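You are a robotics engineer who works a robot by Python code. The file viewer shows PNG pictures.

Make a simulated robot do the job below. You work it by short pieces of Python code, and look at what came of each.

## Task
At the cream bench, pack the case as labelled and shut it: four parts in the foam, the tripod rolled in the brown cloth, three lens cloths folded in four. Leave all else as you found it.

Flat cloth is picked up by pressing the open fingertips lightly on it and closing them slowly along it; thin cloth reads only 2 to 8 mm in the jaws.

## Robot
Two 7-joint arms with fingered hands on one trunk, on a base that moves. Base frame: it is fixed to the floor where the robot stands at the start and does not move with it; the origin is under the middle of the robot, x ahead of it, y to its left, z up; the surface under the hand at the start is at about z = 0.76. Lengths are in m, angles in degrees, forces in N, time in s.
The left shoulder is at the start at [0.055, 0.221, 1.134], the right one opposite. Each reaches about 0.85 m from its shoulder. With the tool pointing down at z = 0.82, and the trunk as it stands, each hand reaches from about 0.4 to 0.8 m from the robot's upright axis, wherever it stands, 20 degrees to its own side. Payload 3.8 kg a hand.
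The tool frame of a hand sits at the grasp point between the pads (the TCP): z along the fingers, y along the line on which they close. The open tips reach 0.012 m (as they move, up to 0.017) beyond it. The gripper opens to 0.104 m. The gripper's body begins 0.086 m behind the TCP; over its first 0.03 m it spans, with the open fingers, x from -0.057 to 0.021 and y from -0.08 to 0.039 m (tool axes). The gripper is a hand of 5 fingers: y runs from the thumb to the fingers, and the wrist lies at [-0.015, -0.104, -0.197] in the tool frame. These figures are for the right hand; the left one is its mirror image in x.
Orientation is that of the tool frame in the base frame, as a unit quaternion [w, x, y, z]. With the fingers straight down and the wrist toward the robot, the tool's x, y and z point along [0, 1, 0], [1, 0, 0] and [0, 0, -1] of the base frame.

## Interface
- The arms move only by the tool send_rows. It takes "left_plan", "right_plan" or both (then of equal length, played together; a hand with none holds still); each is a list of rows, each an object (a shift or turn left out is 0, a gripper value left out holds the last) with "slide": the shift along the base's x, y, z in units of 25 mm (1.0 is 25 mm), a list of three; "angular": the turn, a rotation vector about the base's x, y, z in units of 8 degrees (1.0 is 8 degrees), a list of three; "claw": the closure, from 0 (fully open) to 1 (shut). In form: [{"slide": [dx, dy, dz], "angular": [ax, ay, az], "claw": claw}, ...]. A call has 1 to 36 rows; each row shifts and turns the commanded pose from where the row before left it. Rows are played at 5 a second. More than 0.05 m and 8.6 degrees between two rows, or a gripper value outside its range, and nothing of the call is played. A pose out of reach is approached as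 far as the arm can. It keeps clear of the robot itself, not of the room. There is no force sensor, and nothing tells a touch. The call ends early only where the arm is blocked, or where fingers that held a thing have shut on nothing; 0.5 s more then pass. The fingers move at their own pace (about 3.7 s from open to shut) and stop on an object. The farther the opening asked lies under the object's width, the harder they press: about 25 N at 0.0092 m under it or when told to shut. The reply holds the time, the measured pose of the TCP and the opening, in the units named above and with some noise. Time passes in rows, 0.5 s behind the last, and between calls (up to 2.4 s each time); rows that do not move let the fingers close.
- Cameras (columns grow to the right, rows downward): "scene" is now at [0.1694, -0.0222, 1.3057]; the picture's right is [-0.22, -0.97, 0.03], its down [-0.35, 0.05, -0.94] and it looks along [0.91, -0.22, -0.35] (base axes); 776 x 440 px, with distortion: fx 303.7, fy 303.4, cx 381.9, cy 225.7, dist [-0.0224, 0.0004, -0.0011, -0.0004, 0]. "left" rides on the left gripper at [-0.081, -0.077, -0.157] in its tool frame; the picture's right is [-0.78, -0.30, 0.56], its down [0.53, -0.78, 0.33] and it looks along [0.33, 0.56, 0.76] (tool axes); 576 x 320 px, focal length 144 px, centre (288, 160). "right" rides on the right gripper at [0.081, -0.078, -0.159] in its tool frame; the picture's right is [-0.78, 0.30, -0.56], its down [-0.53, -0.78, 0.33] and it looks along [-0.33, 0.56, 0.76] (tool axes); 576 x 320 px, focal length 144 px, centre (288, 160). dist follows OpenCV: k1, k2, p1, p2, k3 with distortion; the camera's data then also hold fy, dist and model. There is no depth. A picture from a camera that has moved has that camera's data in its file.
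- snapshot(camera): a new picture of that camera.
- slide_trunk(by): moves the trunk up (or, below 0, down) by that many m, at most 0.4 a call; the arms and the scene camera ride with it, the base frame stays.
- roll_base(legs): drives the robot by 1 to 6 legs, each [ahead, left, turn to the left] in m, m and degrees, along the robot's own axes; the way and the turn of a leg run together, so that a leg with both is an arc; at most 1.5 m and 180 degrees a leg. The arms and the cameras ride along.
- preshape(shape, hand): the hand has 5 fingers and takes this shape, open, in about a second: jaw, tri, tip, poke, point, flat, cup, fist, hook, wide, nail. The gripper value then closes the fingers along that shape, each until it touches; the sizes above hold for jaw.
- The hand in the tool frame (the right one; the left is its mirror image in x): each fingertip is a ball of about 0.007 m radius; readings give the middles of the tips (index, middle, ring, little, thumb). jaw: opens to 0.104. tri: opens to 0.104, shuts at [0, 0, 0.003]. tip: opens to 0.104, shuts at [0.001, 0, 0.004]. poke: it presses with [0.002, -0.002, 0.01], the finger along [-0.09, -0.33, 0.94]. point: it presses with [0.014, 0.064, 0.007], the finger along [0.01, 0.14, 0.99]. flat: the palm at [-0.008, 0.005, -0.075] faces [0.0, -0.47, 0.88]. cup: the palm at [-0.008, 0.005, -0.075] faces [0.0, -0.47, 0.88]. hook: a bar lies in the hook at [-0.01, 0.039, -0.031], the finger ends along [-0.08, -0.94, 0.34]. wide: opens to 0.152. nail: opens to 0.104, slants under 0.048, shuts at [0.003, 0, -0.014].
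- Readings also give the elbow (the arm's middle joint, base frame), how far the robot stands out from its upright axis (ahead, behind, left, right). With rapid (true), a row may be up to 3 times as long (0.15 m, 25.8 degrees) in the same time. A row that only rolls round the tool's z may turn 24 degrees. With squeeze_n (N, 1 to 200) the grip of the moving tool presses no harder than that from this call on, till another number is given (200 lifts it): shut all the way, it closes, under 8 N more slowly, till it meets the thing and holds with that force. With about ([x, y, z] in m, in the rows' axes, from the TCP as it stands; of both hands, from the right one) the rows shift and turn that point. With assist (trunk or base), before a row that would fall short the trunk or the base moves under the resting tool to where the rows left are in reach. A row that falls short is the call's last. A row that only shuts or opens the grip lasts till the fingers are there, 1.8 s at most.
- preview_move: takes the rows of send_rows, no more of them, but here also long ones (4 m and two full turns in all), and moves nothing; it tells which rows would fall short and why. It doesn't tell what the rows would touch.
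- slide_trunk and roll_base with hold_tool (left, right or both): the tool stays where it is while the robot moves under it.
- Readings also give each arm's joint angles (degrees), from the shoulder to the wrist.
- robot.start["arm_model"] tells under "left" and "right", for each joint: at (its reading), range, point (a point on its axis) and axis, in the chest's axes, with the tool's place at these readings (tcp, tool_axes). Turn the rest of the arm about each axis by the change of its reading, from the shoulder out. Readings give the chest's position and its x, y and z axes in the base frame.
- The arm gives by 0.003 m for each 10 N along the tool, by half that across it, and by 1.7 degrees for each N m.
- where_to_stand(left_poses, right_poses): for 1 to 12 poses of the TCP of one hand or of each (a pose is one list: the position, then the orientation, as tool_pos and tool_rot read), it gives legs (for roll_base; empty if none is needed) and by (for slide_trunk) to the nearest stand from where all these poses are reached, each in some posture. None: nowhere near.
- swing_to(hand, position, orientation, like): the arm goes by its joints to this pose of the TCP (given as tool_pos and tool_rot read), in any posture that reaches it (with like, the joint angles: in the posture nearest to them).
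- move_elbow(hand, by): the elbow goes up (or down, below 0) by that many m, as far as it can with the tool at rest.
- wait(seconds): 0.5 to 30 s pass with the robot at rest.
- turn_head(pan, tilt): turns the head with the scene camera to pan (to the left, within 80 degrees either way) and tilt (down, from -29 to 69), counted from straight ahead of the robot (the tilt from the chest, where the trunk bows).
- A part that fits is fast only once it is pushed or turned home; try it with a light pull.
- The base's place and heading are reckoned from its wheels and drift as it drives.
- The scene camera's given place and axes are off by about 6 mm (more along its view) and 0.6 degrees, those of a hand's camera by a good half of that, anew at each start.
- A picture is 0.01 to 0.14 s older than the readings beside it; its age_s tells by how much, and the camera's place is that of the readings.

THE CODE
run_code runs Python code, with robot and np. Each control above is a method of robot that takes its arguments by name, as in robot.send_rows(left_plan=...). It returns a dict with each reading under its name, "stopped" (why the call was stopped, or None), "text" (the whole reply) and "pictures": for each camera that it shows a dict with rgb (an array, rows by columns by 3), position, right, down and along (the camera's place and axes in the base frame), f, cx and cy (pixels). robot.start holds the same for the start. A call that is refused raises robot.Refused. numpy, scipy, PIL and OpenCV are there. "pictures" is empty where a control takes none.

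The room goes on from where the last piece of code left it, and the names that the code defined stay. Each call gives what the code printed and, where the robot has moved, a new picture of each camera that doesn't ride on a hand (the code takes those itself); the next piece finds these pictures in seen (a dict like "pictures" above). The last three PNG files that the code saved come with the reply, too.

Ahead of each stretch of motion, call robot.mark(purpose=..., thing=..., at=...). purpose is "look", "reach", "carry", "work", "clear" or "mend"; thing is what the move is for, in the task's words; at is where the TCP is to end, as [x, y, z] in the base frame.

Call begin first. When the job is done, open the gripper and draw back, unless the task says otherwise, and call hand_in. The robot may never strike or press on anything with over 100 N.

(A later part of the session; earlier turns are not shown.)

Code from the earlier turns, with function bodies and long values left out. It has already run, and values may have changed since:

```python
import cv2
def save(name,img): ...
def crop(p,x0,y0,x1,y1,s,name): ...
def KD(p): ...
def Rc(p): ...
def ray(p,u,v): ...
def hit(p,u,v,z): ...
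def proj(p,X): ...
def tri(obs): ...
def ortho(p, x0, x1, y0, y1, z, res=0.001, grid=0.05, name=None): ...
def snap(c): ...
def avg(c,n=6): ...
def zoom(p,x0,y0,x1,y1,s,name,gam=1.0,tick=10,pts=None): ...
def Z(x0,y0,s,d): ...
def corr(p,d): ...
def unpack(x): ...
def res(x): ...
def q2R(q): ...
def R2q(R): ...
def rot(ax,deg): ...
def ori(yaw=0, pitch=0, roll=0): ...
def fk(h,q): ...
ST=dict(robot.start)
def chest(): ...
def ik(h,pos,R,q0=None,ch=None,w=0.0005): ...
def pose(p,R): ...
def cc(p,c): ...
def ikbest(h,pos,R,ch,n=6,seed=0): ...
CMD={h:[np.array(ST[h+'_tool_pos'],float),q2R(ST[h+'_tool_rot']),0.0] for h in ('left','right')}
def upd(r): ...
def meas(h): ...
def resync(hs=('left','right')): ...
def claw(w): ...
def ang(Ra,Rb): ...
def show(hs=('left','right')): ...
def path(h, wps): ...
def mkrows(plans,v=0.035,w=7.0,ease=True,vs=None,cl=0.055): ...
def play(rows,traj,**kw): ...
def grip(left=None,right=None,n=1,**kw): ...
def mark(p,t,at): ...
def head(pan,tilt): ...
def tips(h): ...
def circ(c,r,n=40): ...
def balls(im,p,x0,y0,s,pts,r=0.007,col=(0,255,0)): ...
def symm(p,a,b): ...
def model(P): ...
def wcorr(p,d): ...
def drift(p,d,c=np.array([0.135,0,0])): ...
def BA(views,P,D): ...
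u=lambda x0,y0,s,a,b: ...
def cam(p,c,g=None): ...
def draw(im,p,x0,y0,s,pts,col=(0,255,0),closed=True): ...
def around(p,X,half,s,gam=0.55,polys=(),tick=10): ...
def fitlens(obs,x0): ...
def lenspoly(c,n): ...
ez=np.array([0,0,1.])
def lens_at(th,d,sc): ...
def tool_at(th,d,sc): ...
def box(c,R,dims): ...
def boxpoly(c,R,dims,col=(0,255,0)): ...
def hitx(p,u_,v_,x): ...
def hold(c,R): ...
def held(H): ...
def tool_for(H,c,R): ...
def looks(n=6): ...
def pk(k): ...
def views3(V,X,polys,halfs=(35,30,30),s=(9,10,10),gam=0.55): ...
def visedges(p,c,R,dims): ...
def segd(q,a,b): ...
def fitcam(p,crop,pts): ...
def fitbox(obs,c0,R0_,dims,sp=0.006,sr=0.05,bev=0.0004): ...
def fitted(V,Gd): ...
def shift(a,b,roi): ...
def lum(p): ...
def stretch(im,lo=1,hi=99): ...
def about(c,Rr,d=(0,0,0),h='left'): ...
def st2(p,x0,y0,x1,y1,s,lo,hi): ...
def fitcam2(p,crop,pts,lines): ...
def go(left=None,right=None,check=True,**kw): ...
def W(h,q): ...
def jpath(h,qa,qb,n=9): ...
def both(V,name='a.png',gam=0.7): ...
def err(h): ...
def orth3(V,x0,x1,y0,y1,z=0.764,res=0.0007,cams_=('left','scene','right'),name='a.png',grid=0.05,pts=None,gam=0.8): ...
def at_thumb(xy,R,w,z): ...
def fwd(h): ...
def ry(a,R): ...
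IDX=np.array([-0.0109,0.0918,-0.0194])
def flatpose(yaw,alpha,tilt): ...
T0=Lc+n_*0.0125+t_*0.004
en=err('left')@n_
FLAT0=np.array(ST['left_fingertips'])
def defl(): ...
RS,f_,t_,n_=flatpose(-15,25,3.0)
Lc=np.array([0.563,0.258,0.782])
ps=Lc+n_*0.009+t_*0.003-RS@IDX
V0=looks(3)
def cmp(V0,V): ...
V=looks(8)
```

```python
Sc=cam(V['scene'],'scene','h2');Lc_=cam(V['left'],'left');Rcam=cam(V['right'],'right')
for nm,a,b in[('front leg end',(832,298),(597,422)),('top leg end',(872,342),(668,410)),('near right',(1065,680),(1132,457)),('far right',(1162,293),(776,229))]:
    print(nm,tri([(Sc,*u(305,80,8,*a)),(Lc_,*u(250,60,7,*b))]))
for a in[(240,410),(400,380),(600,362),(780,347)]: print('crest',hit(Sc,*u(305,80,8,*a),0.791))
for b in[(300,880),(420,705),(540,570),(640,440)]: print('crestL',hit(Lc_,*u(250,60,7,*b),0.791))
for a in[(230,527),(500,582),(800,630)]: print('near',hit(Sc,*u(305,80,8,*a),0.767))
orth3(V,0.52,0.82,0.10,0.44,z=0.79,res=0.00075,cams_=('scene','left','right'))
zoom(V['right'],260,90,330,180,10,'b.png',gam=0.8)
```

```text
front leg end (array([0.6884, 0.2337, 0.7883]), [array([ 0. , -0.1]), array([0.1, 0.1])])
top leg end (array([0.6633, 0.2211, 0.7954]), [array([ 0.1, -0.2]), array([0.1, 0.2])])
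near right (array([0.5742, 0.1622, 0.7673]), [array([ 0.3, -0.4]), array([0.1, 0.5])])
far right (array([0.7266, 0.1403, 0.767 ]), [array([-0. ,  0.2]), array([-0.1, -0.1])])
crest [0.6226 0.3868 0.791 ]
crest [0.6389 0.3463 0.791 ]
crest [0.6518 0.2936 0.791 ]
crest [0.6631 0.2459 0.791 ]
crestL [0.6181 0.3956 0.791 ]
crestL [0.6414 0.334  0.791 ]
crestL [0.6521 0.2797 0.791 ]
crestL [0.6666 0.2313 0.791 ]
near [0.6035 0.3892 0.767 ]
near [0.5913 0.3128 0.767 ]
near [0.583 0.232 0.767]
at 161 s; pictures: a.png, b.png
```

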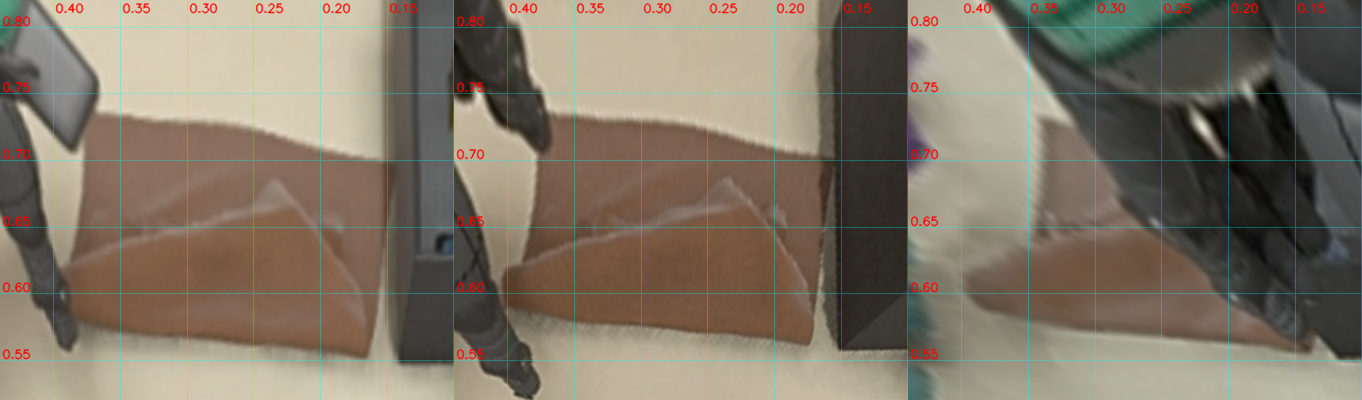

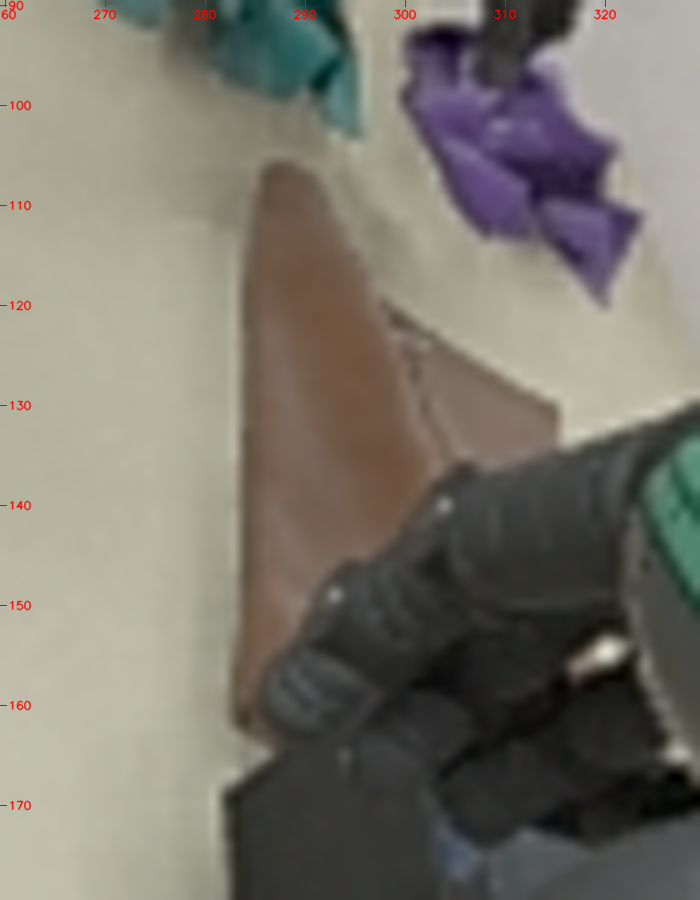

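```python
Rd=ori(-6,0.5,0)
pd=np.array([0.660,0.275,0.7715])
mark('mend','tripod in the brown cloth',pd+[-0.13,0.035,0])
go(left=[(pd+[-0.01,0.008,0.05],Rd,0.0),(pd+[0,0,0.012],Rd,None),(pd,Rd,None)],vs=[0.035,0.016,0.005]);show(['left']);print(tips('left'))
V0=looks(3)
zoom(V0['left'],220,80,420,260,5,'a.png',gam=0.8)
```

```text
t 162.9 stopped None
left [0.6605 0.2749 0.7728] err [ 0.5 -0.1  1.3] ang 0.2 open 0.1026 q [67.0, 18.1, -64.2, 63.4, 33.8, -57.8, 39.8] elb [0.2851, 0.4858, 0.994]
[[0.7137 0.2631 0.7691]
 [0.721  0.2797 0.7687]
 [0.7231 0.2969 0.7728]
 [0.7212 0.3114 0.7923]
 [0.6018 0.2811 0.7703]]
at 163 s; pictures: scene, a.png
```

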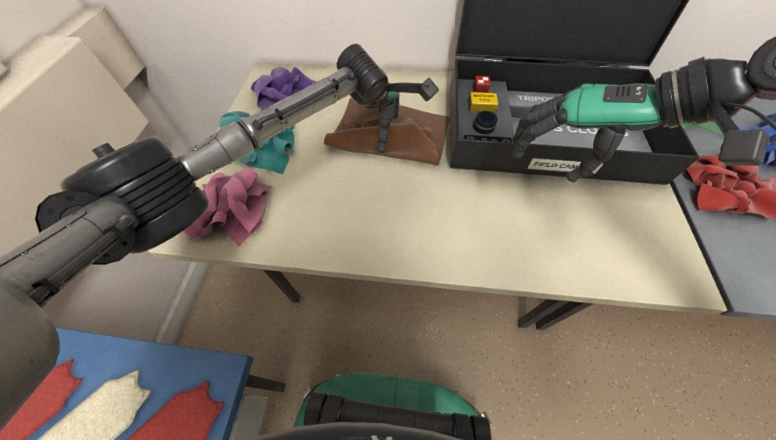

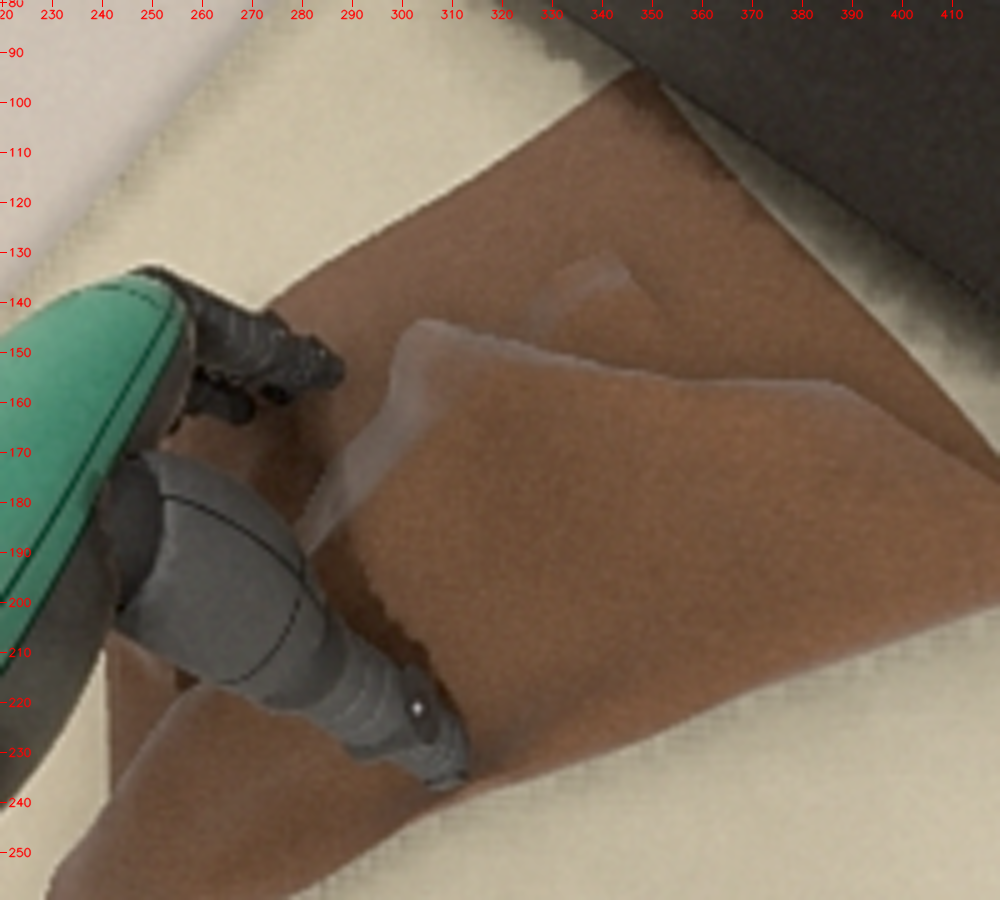

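```python
pe=np.array([0.53,0.305,0.7695])
go(left=[(pd+[0,0,-0.003],None,None),(pe,ori(2,0.5,0),None)],vs=[0.004,0.016]);show(['left'])
go(left=[(pe+[0.0,0.003,0.045],None,None),(pe+[0.05,0.07,0.085],ori(-40,2,0),claw(0.06))],vs=[0.02,0.035])
V=looks(6)
orth3(V,0.40,0.70,0.13,0.47,z=0.766,res=0.00075,cams_=('scene','left','right'))
zoom(V['scene'],290,110,465,230,7,'b.png',gam=0.8)
```

```text
t 165.6 stopped None
left [0.5302 0.3046 0.7715] err [ 0.2 -0.4  2. ] ang 0.4 open 0.1022 q [55.2, 37.6, -65.7, 102.9, 23.0, -73.5, 63.3] elb [0.2229, 0.5778, 0.971]
at 169 s; pictures: scene, a.png, b.png
```

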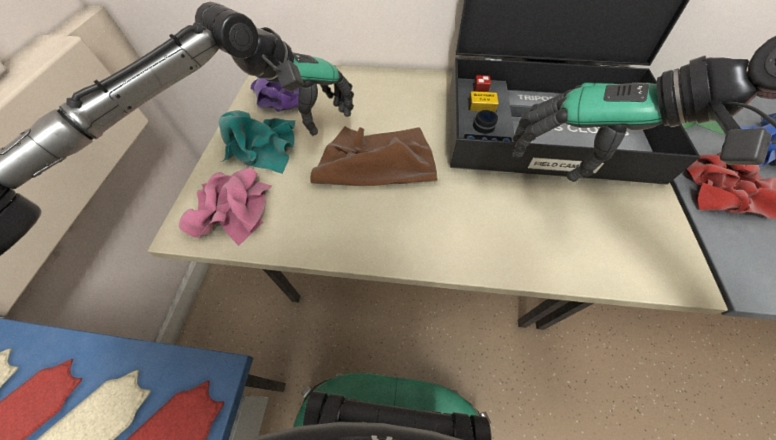

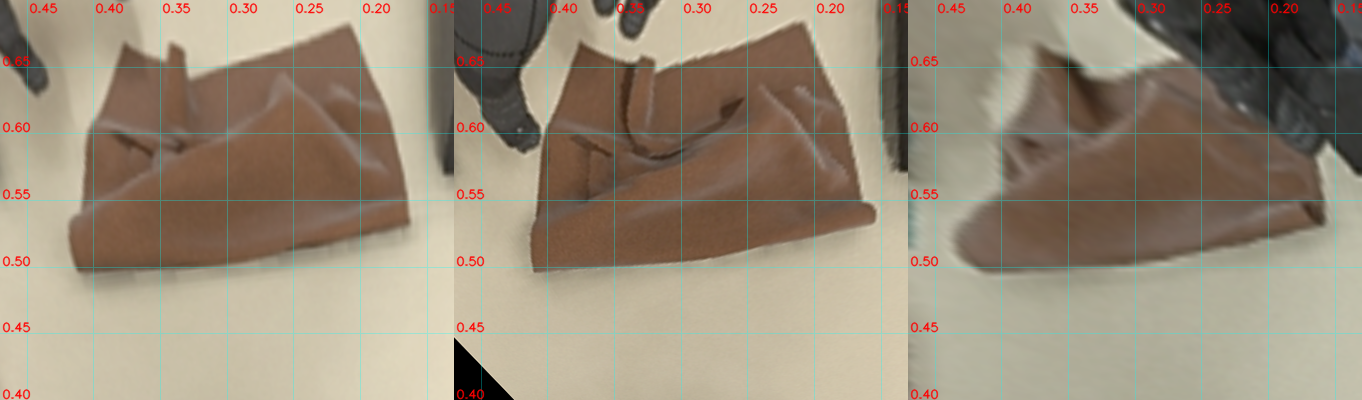

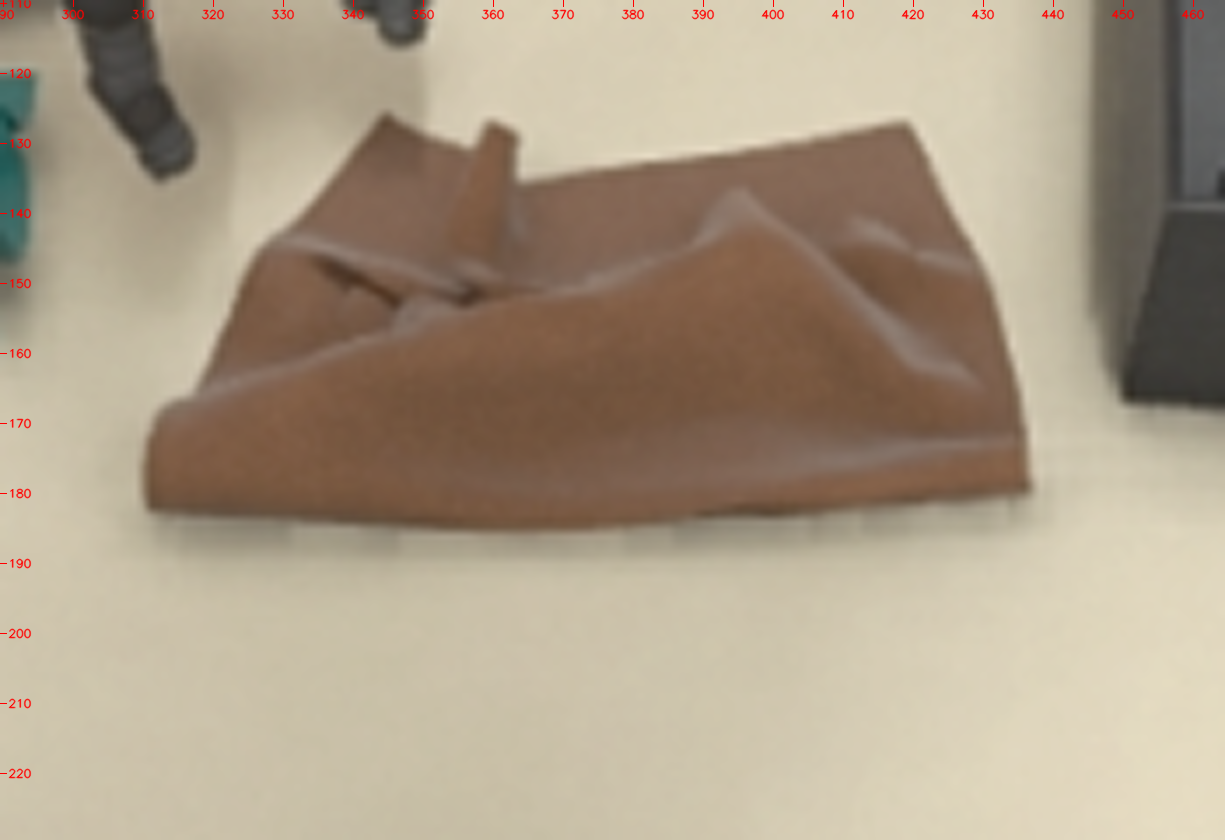

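```python
mark('mend','brown cloth',[0.655,0.345,0.773])
r=upd(robot.roll_base(legs=[[0.08,0,0]]));print(r['stopped'],ST['robot x, y, heading']);resync()
RL=ori(-80,2,0);RR=ori(12,2,0)
gl=np.array([0.648,0.345,0.7695]);gr=np.array([0.645,0.222,0.7675])
go(left=[(gl+[0.005,0.025,0.07],ori(-62,2,0),None),(gl+[0,0,0.04],RL,claw(0.05))],right=[([0.61,0.14,0.895],ori(38,5,0),claw(0.05)),(gr+[0,0,0.05],RR,claw(0.04))]);show()
V=looks(6)
orth3(V,0.48,0.72,0.15,0.45,z=0.766,res=0.00066,cams_=('scene','left','right'),grid=0.02*2.5,pts=np.r_[tips('left')[[0,1,2,4]],tips('right')[[0,1,2,4]]])
both(V,'b.png')
```

```text
None [0.0594, 0.2021, 0.3]
t 173.0 stopped None
left [0.6468 0.3454 0.8103] err [-1.2  0.4  0.8] ang 0.1 open 0.0499 q [65.5, 36.0, -56.1, 69.5, 94.2, -70.1, -60.5] elb [0.3331, 0.5729, 1.009]
right [0.6434 0.2221 0.818 ] err [-1.6  0.1  0.5] ang 0.4 open 0.0413 q [58.6, 16.1, -59.7, 89.0, 22.2, -75.1, 46.0] elb [0.3459, -0.078, 0.9591]
at 173 s; pictures: scene, a.png, b.png
```

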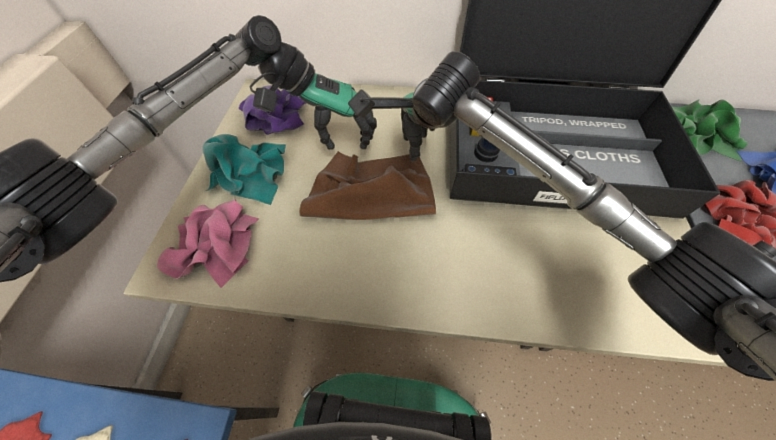

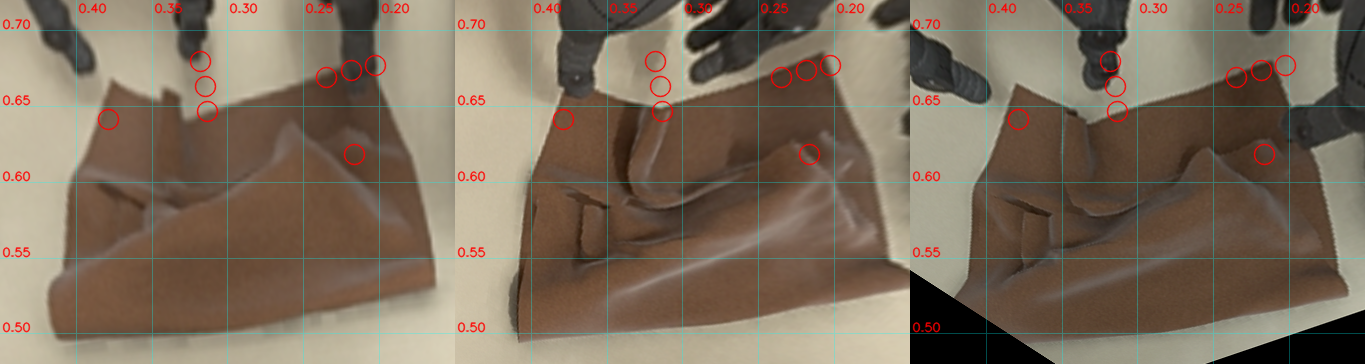

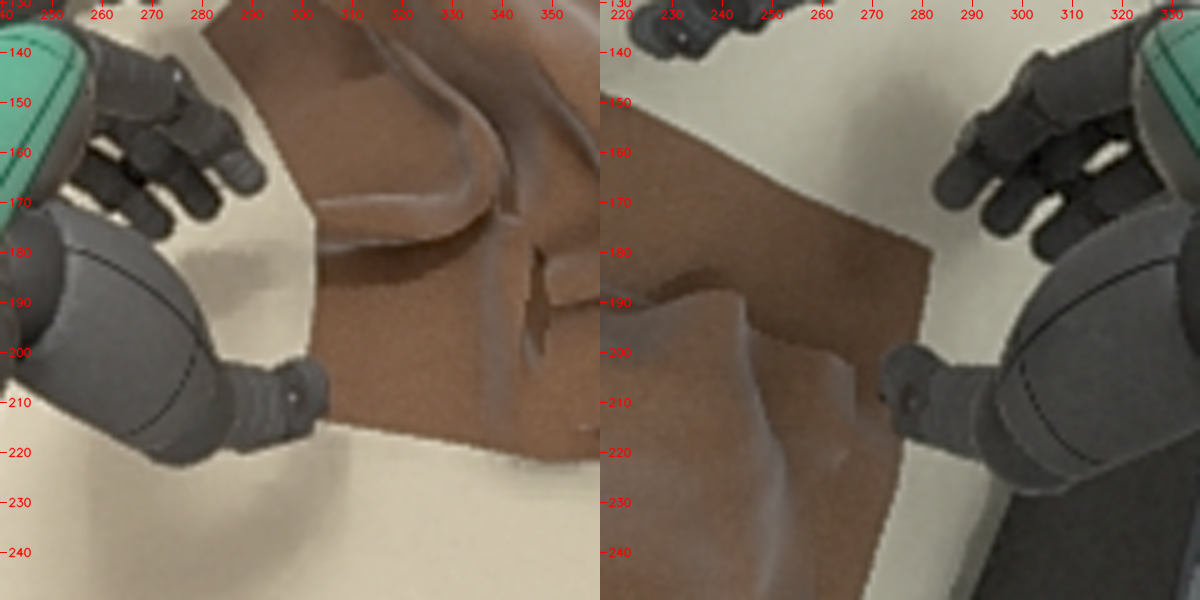

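```python
RL=ori(-84,2,0);RR=ori(16,2,0)
gl=np.array([0.631,0.342,0.7690]);gr=at_thumb([0.631,0.210],RR,0.031,0.7675)
go(left=[(gl+[0,0,0.022],RL,claw(0.046)),(gl+[0,0,0.009],RL,None),(gl,RL,None)],right=[(gr+[0,0,0.022],RR,claw(0.031)),(gr+[0,0,0.009],RR,None),(gr,RR,None)],vs=[0.02,0.012,0.005]);show()
print(tips('left')[[0,1,4]],tips('right')[[0,1,4]])
V=looks(3);both(V,'b.png')
```

```text
t 174.7 stopped None
left [0.6301 0.3414 0.7746] err [-0.9 -0.6  5.6] ang 0.4 open 0.046 q [62.0, 35.3, -56.5, 69.0, 94.0, -69.1, -65.8] elb [0.3258, 0.57, 0.995]
right [0.6506 0.2169 0.7706] err [-2.   0.7  3.1] ang 0.1 open 0.0312 q [56.5, 17.0, -61.8, 83.5, 23.2, -65.4, 42.5] elb [0.3381, -0.0819, 0.95]
[[0.6277 0.3102 0.7714]
 [0.6443 0.3129 0.7716]
 [0.6268 0.3733 0.7707]] [[0.6703 0.229  0.7669]
 [0.6765 0.2122 0.7676]
 [0.6305 0.2106 0.7671]]
at 175 s; pictures: scene, b.png
```

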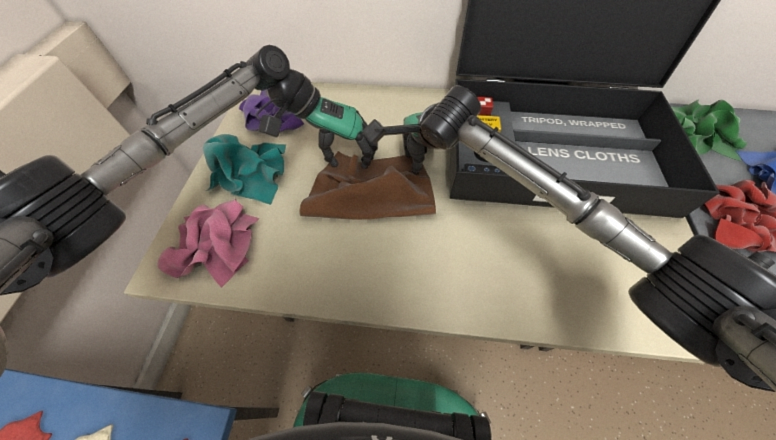

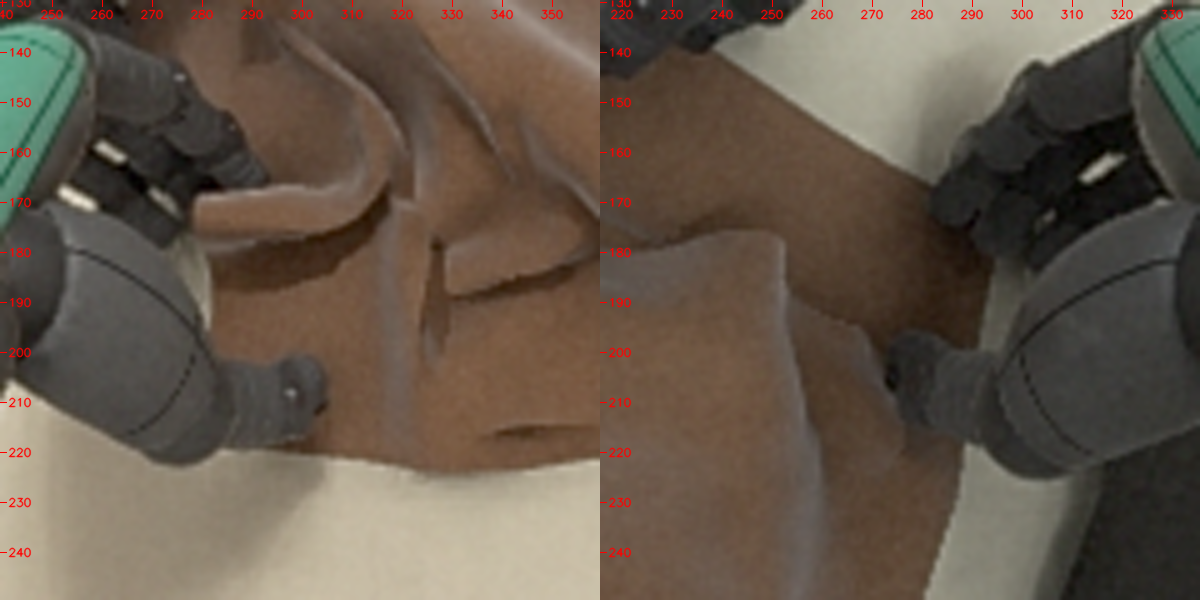

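```python
mark('work','brown cloth',gl+[0,0,0.03])
fl,fr=fwd('left'),fwd('right')
go(left=[(gl+fl*0.002+[0,0,0.002],None,claw(0.025)),(gl+fl*0.004+[0,0,0.001],None,1.0)],right=[(gr+fr*0.007+[0,0,-0.0005],None,claw(0.015)),(gr+fr*0.012+[0,0,-0.0012],None,1.0)],cl=0.04,ease=False,squeeze_n=15)
show()
go(left=[(CMD['left'][0]+[-0.003,0,0.03],None,None)],right=[(CMD['right'][0]+[-0.005,0,0.03],None,None)],v=0.009,squeeze_n=15);show()
V=looks(3);both(V,'b.png')
```

```text
t 179.7 stopped None
left [0.6303 0.3384 0.7736] err [-1.1  0.4  3.6] ang 0.4 open 0.0051 q [61.8, 35.0, -56.3, 68.9, 94.2, -69.0, -65.9] elb [0.327, 0.568, 0.993]
right [0.6626 0.2202 0.7693] err [-1.6  0.7  3. ] ang 0.2 open 0.0 q [57.6, 15.3, -61.6, 79.9, 23.6, -64.1, 41.3] elb [0.3432, -0.073, 0.953]
t 181.7 stopped None
left [0.6286 0.337  0.8012] err [ 0.2 -1.   1.2] ang 0.3 open 0.0051 q [64.0, 36.9, -57.1, 72.5, 95.2, -70.3, -62.5] elb [0.3269, 0.5769, 1.0049]
right [0.6584 0.2194 0.7967] err [-0.8 -0.1  0.4] ang 0.1 open 0.0 q [58.7, 16.2, -60.4, 83.8, 24.8, -68.2, 41.2] elb [0.345, -0.078, 0.959]
at 182 s; pictures: scene, b.png
```

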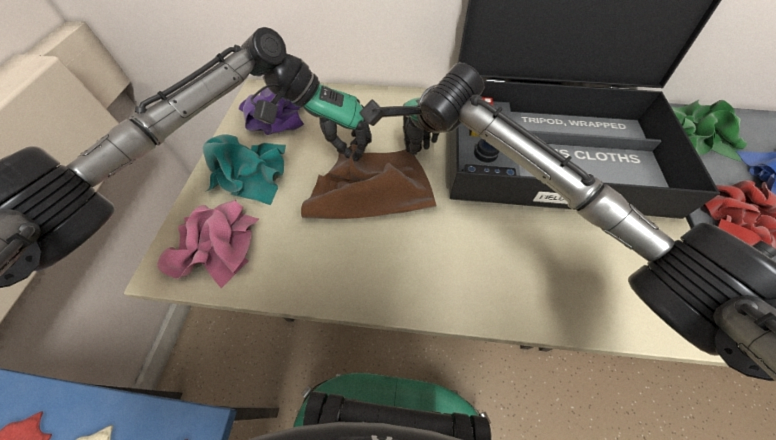

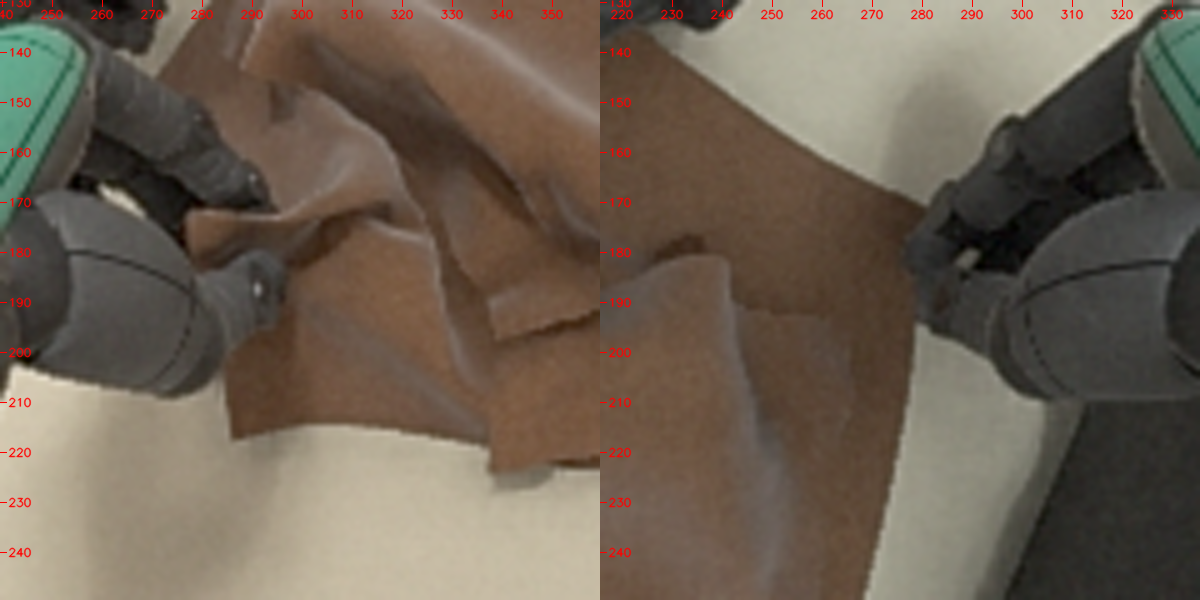

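```python
V=looks(6)
orth3(V,0.48,0.72,0.15,0.45,z=0.765,res=0.00066,cams_=('scene','left','right'),grid=0.05,pts=np.r_[tips('left')[[0,1,2,4]],tips('right')[[0,1,2,4]]])
zoom(V['scene'],295,120,455,230,8,'b.png',gam=0.8)
```

```text
at 182 s; pictures: a.png, b.png
```

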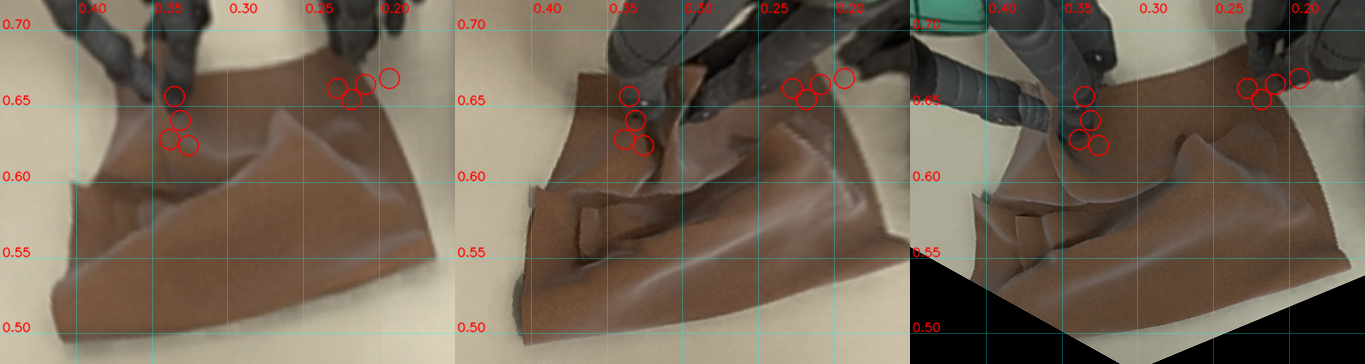

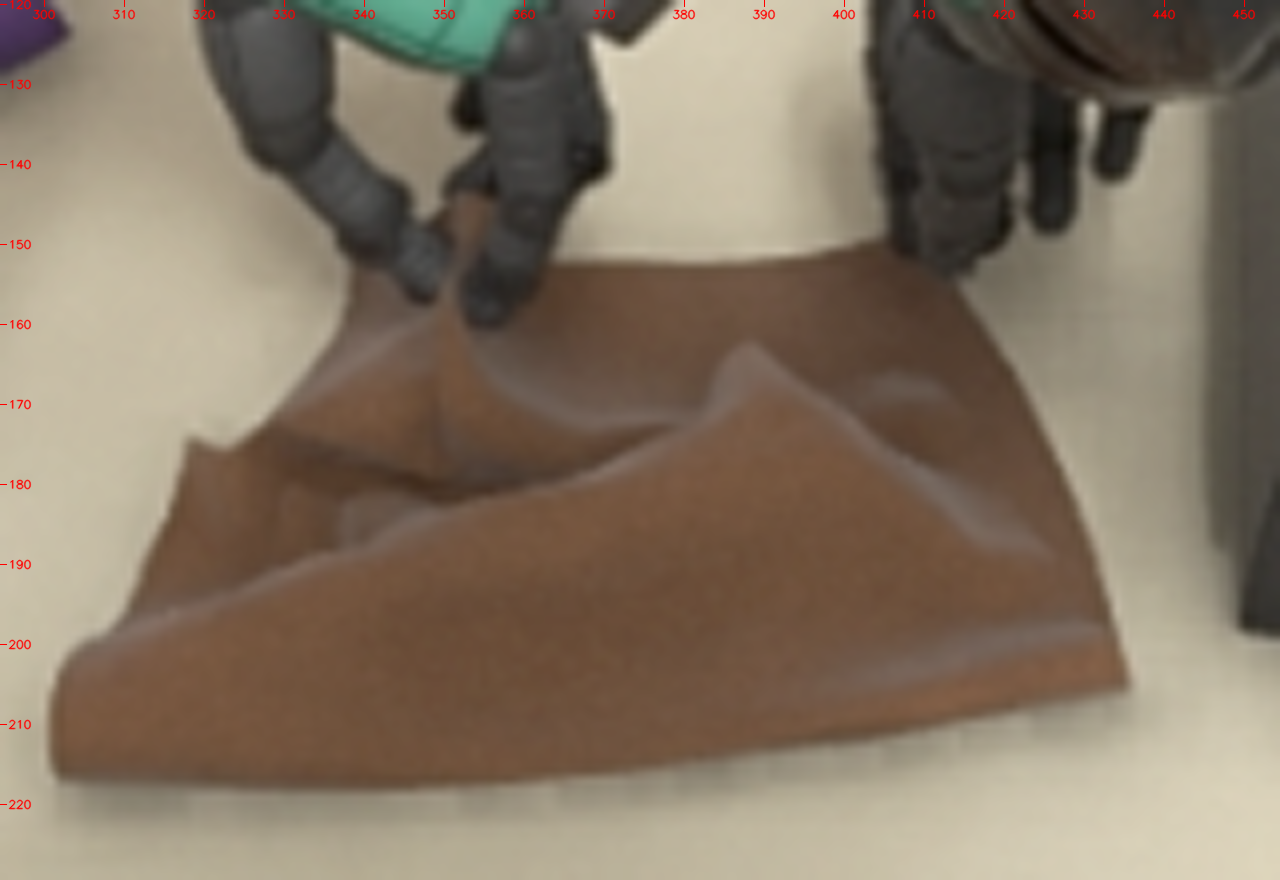

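```python
RR=ori(72,2,0);W0=0.040
gr=at_thumb([0.647,0.218],RR,W0,0.7675);print(gr)
pl1=np.array([0.612,0.345,0.815])
mark('mend','brown cloth',gr)
go(left=[(None,None,None),(pl1,None,None)],right=[(CMD['right'][0]+[0,-0.005,0.012],ori(40,2,0),claw(0.02)),(gr+[0,0,0.035],RR,claw(W0))],squeeze_n=15);show()
V=looks(5)
orth3(V,0.54,0.72,0.17,0.39,z=0.765,res=0.0005,cams_=('scene','left','right'),grid=0.05,pts=np.r_[tips('left')[[0,1,2,4]],tips('right')[[0,1,2,4]]])
```

```text
[0.6553 0.2437 0.7675]
t 184.9 stopped None
left [0.6117 0.344  0.816 ] err [-0.3 -1.   1. ] ang 0.3 open 0.0051 q [62.9, 41.2, -56.0, 79.4, 95.6, -70.7, -59.4] elb [0.3149, 0.5951, 1.008]
right [0.6542 0.2437 0.803 ] err [-1.1  0.   0.5] ang 0.2 open 0.039 q [66.7, 13.3, -58.8, 64.2, 74.0, -61.4, -36.4] elb [0.37, -0.0641, 0.9912]
at 185 s; pictures: scene, a.png
```

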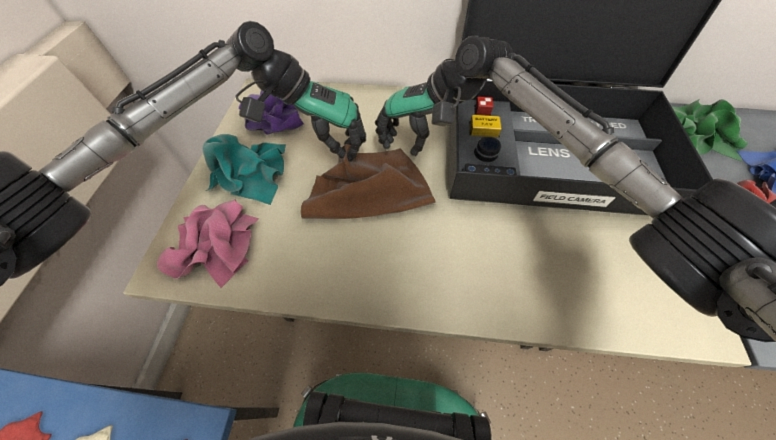

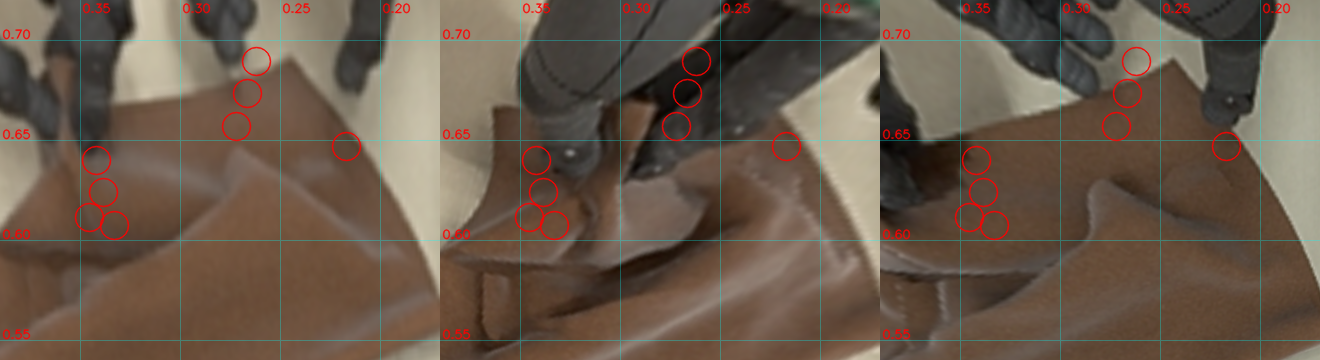

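```python
V=looks(3)
show(['left','right'])
print(CMD)
p=cam(V['scene'],'scene','h2')
zoom(p,200,60,520,330,3,'s1.png',1.0,20)
```

```text
t 184.9 stopped None
left [0.6117 0.344  0.816 ] err [-0.3 -1.   1. ] ang 0.3 open 0.0051 q [62.9, 41.2, -56.0, 79.4, 95.6, -70.7, -59.4] elb [0.3149, 0.5951, 1.008]
right [0.6542 0.2437 0.803 ] err [-1.1  0.   0.5] ang 0.2 open 0.039 q [66.7, 13.3, -58.8, 64.2, 74.0, -61.4, -36.4] elb [0.37, -0.0641, 0.9912]
{'left': [array([0.612, 0.345, 0.815]), array([[ 0.9945,  0.1045,  0.0036],
       [ 0.1045, -0.9939, -0.0347],
       [ 0.    ,  0.0349, -0.9994]]), 1.0], 'right': [array([0.6553, 0.2437, 0.8025]), array([[-0.9511,  0.3088,  0.0108],
       [ 0.309 ,  0.9505,  0.0332],
       [ 0.    ,  0.0349, -0.9994]]), 0.6153846153846154]}
at 185 s; pictures: s1.png
```

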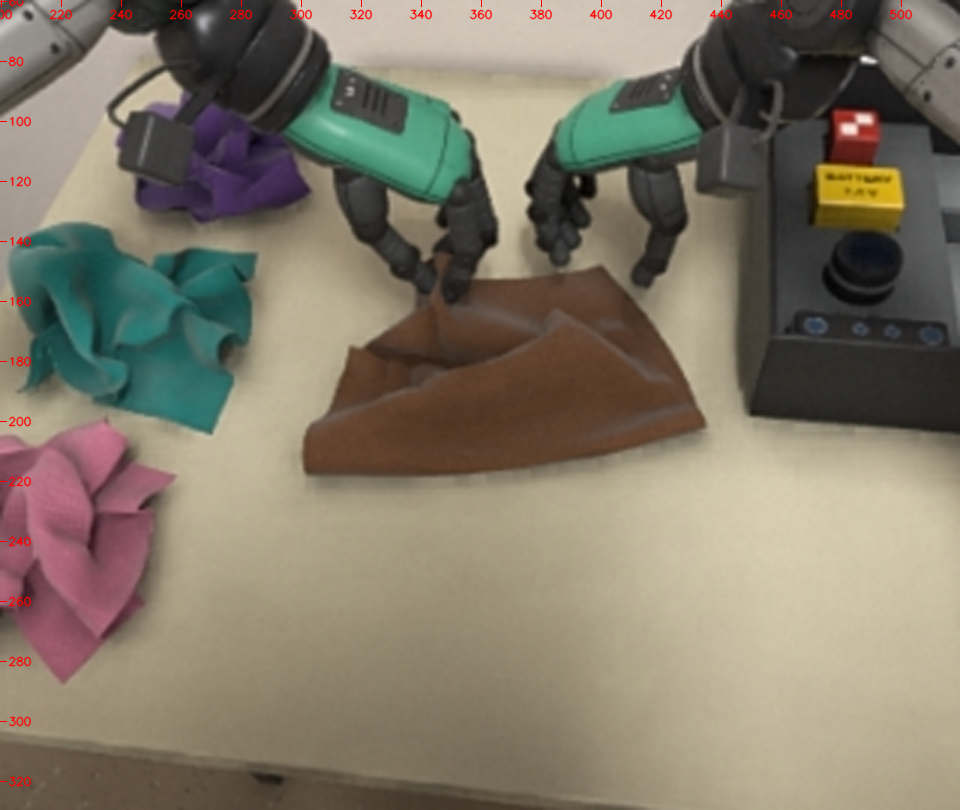

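```python
save('a.png',cv2.resize(V['scene']['rgb'],None,fx=1.6,fy=1.6,interpolation=cv2.INTER_CUBIC))
save('b.png',np.vstack([cv2.resize(V[c]['rgb'],None,fx=1.8,fy=1.8,interpolation=cv2.INTER_CUBIC) for c in('left','right')]))
orth3(V,0.44,0.76,0.12,0.46,z=0.766,res=0.0007,name='c.png')
print(tips('left'),tips('right'))
```

```text
[[0.6072 0.3325 0.8132]
 [0.6235 0.338  0.8134]
 [0.6395 0.3415 0.8168]
 [0.6547 0.3433 0.8282]
 [0.611  0.3454 0.8158]] [[0.6569 0.272  0.8001]
 [0.6733 0.2661 0.799 ]
 [0.6895 0.2619 0.8032]
 [0.7046 0.2583 0.8162]
 [0.6466 0.2167 0.7988]]
at 185 s; pictures: a.png, b.png, c.png
```

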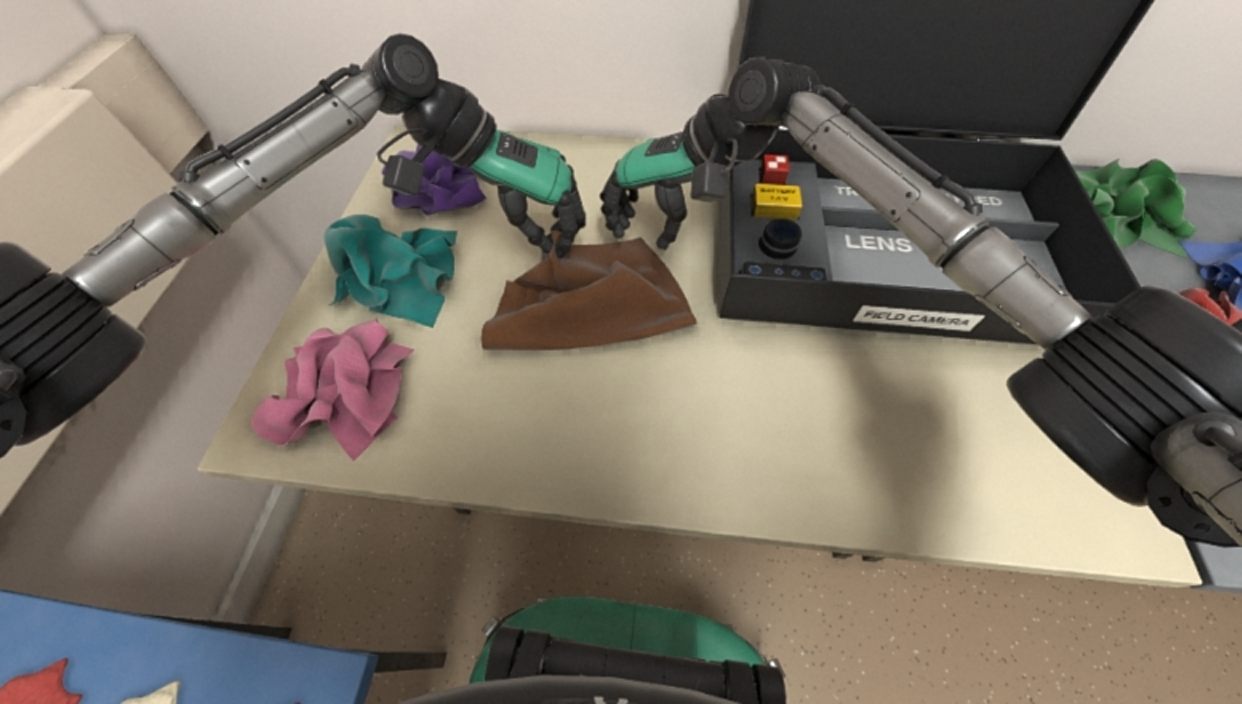

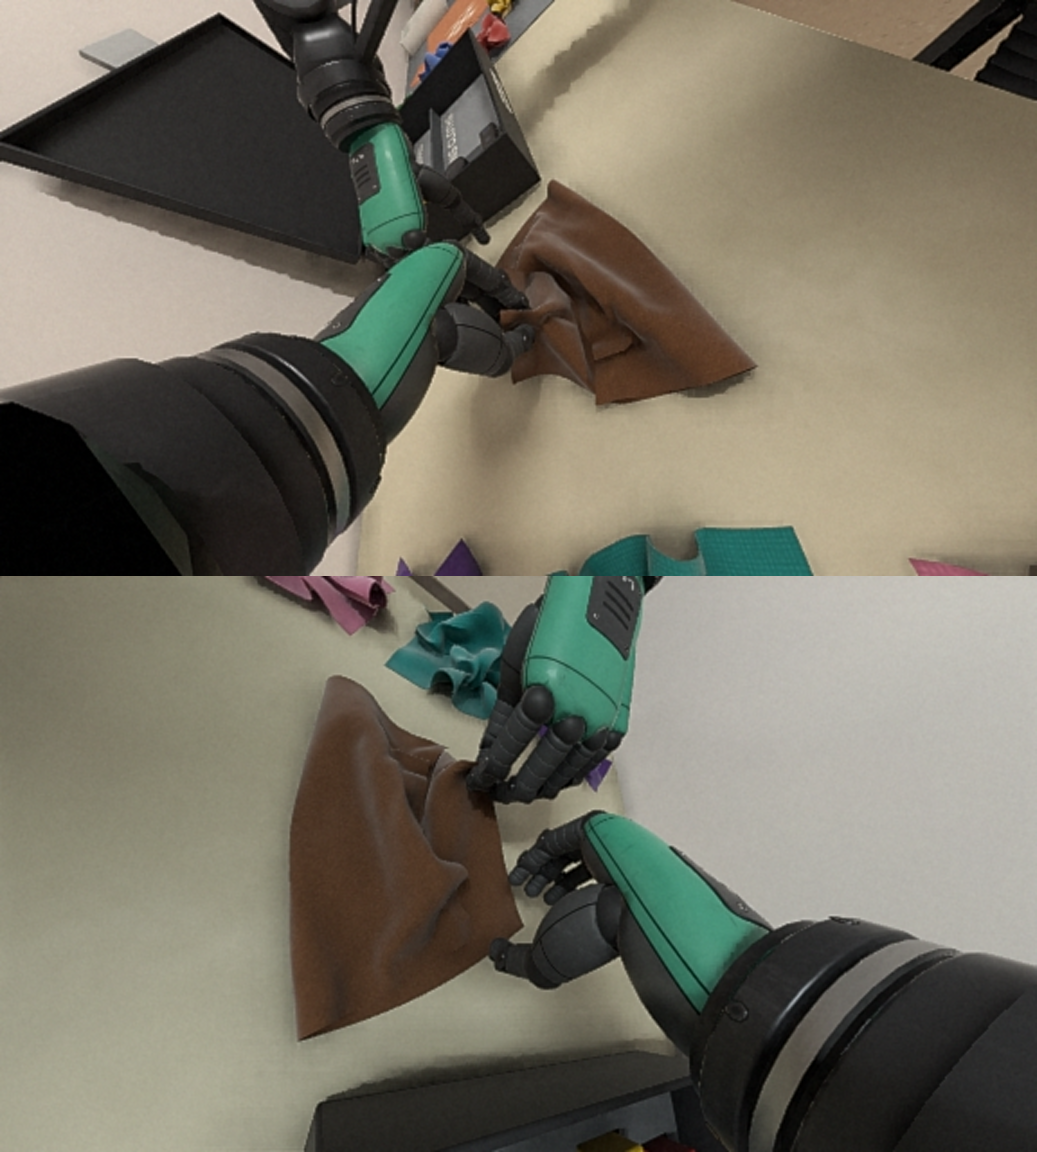

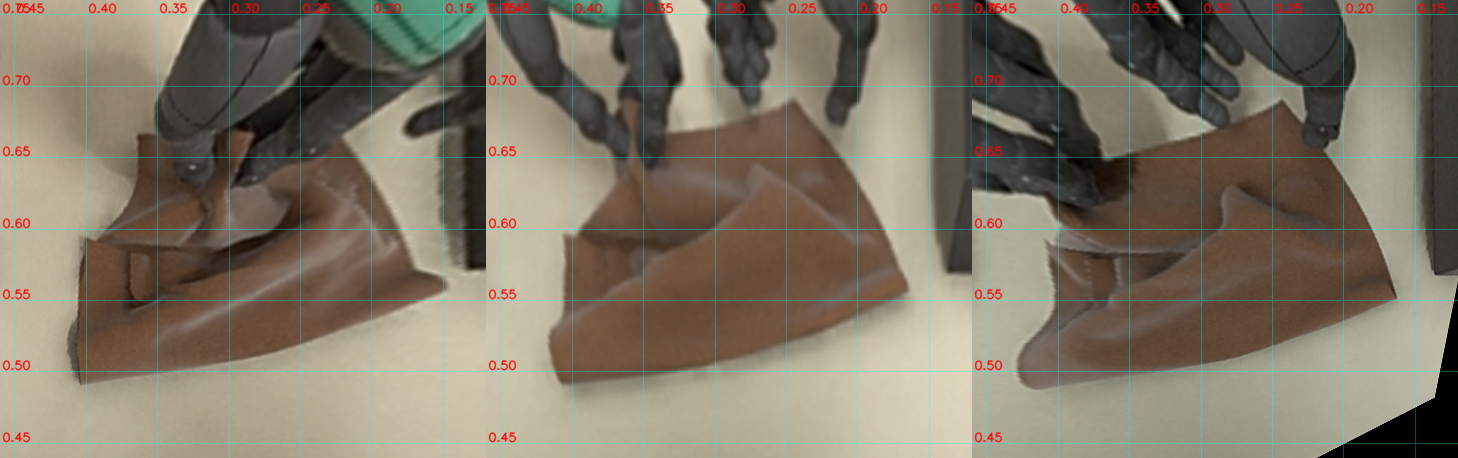

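```python
gr=np.array([0.6553,0.2490,0.7675])
mark('reach','brown cloth',gr)
go(right=[(gr+[0,0,0.012],RR,claw(0.040)),(gr,RR,claw(0.040))],v=0.02)
show(['left','right'])
V=looks(2)
orth3(V,0.52,0.76,0.14,0.42,z=0.768,res=0.0006,name='c.png',pts=tips('right'))
```

```text
t 185.9 stopped None
left [0.6115 0.3439 0.8165] err [-0.5 -1.1  1.5] ang 0.3 open 0.0051 q [63.0, 41.1, -56.0, 79.3, 95.6, -70.7, -59.4] elb [0.3149, 0.5951, 1.008]
right [0.6545 0.2487 0.7694] err [-0.8 -0.3  1.9] ang 0.2 open 0.0394 q [64.7, 10.8, -59.2, 59.2, 73.5, -58.3, -39.8] elb [0.3662, -0.051, 0.9821]
at 186 s; pictures: scene, c.png
```

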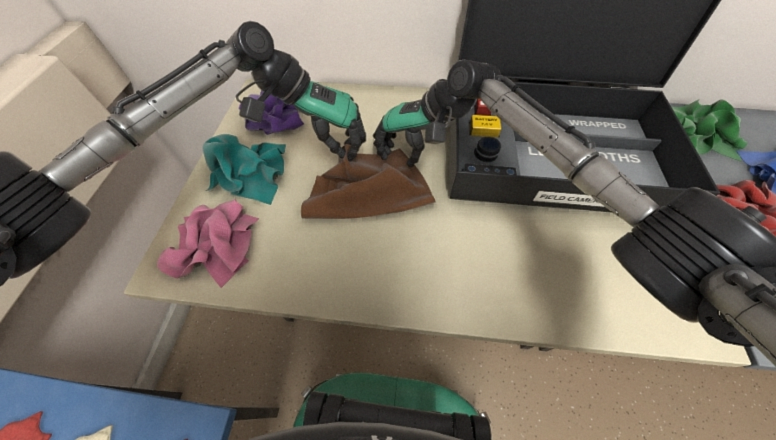

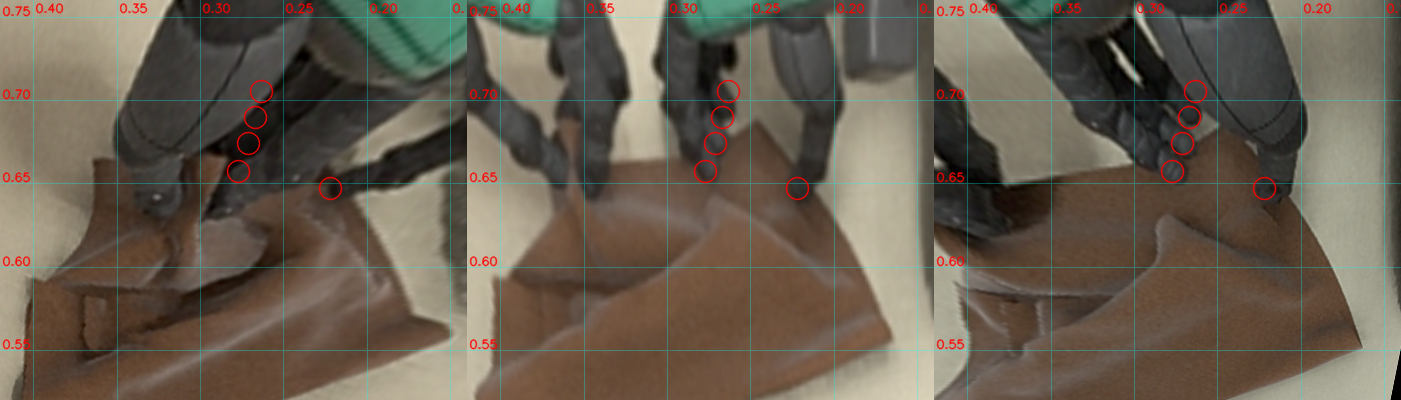

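```python
zoom(V['right'],216,130,346,260,7,'a.png',gam=0.7)
zoom(V['scene'],360,120,440,200,10,'b.png',gam=0.7)
```

```text
at 186 s; pictures: a.png, b.png
```

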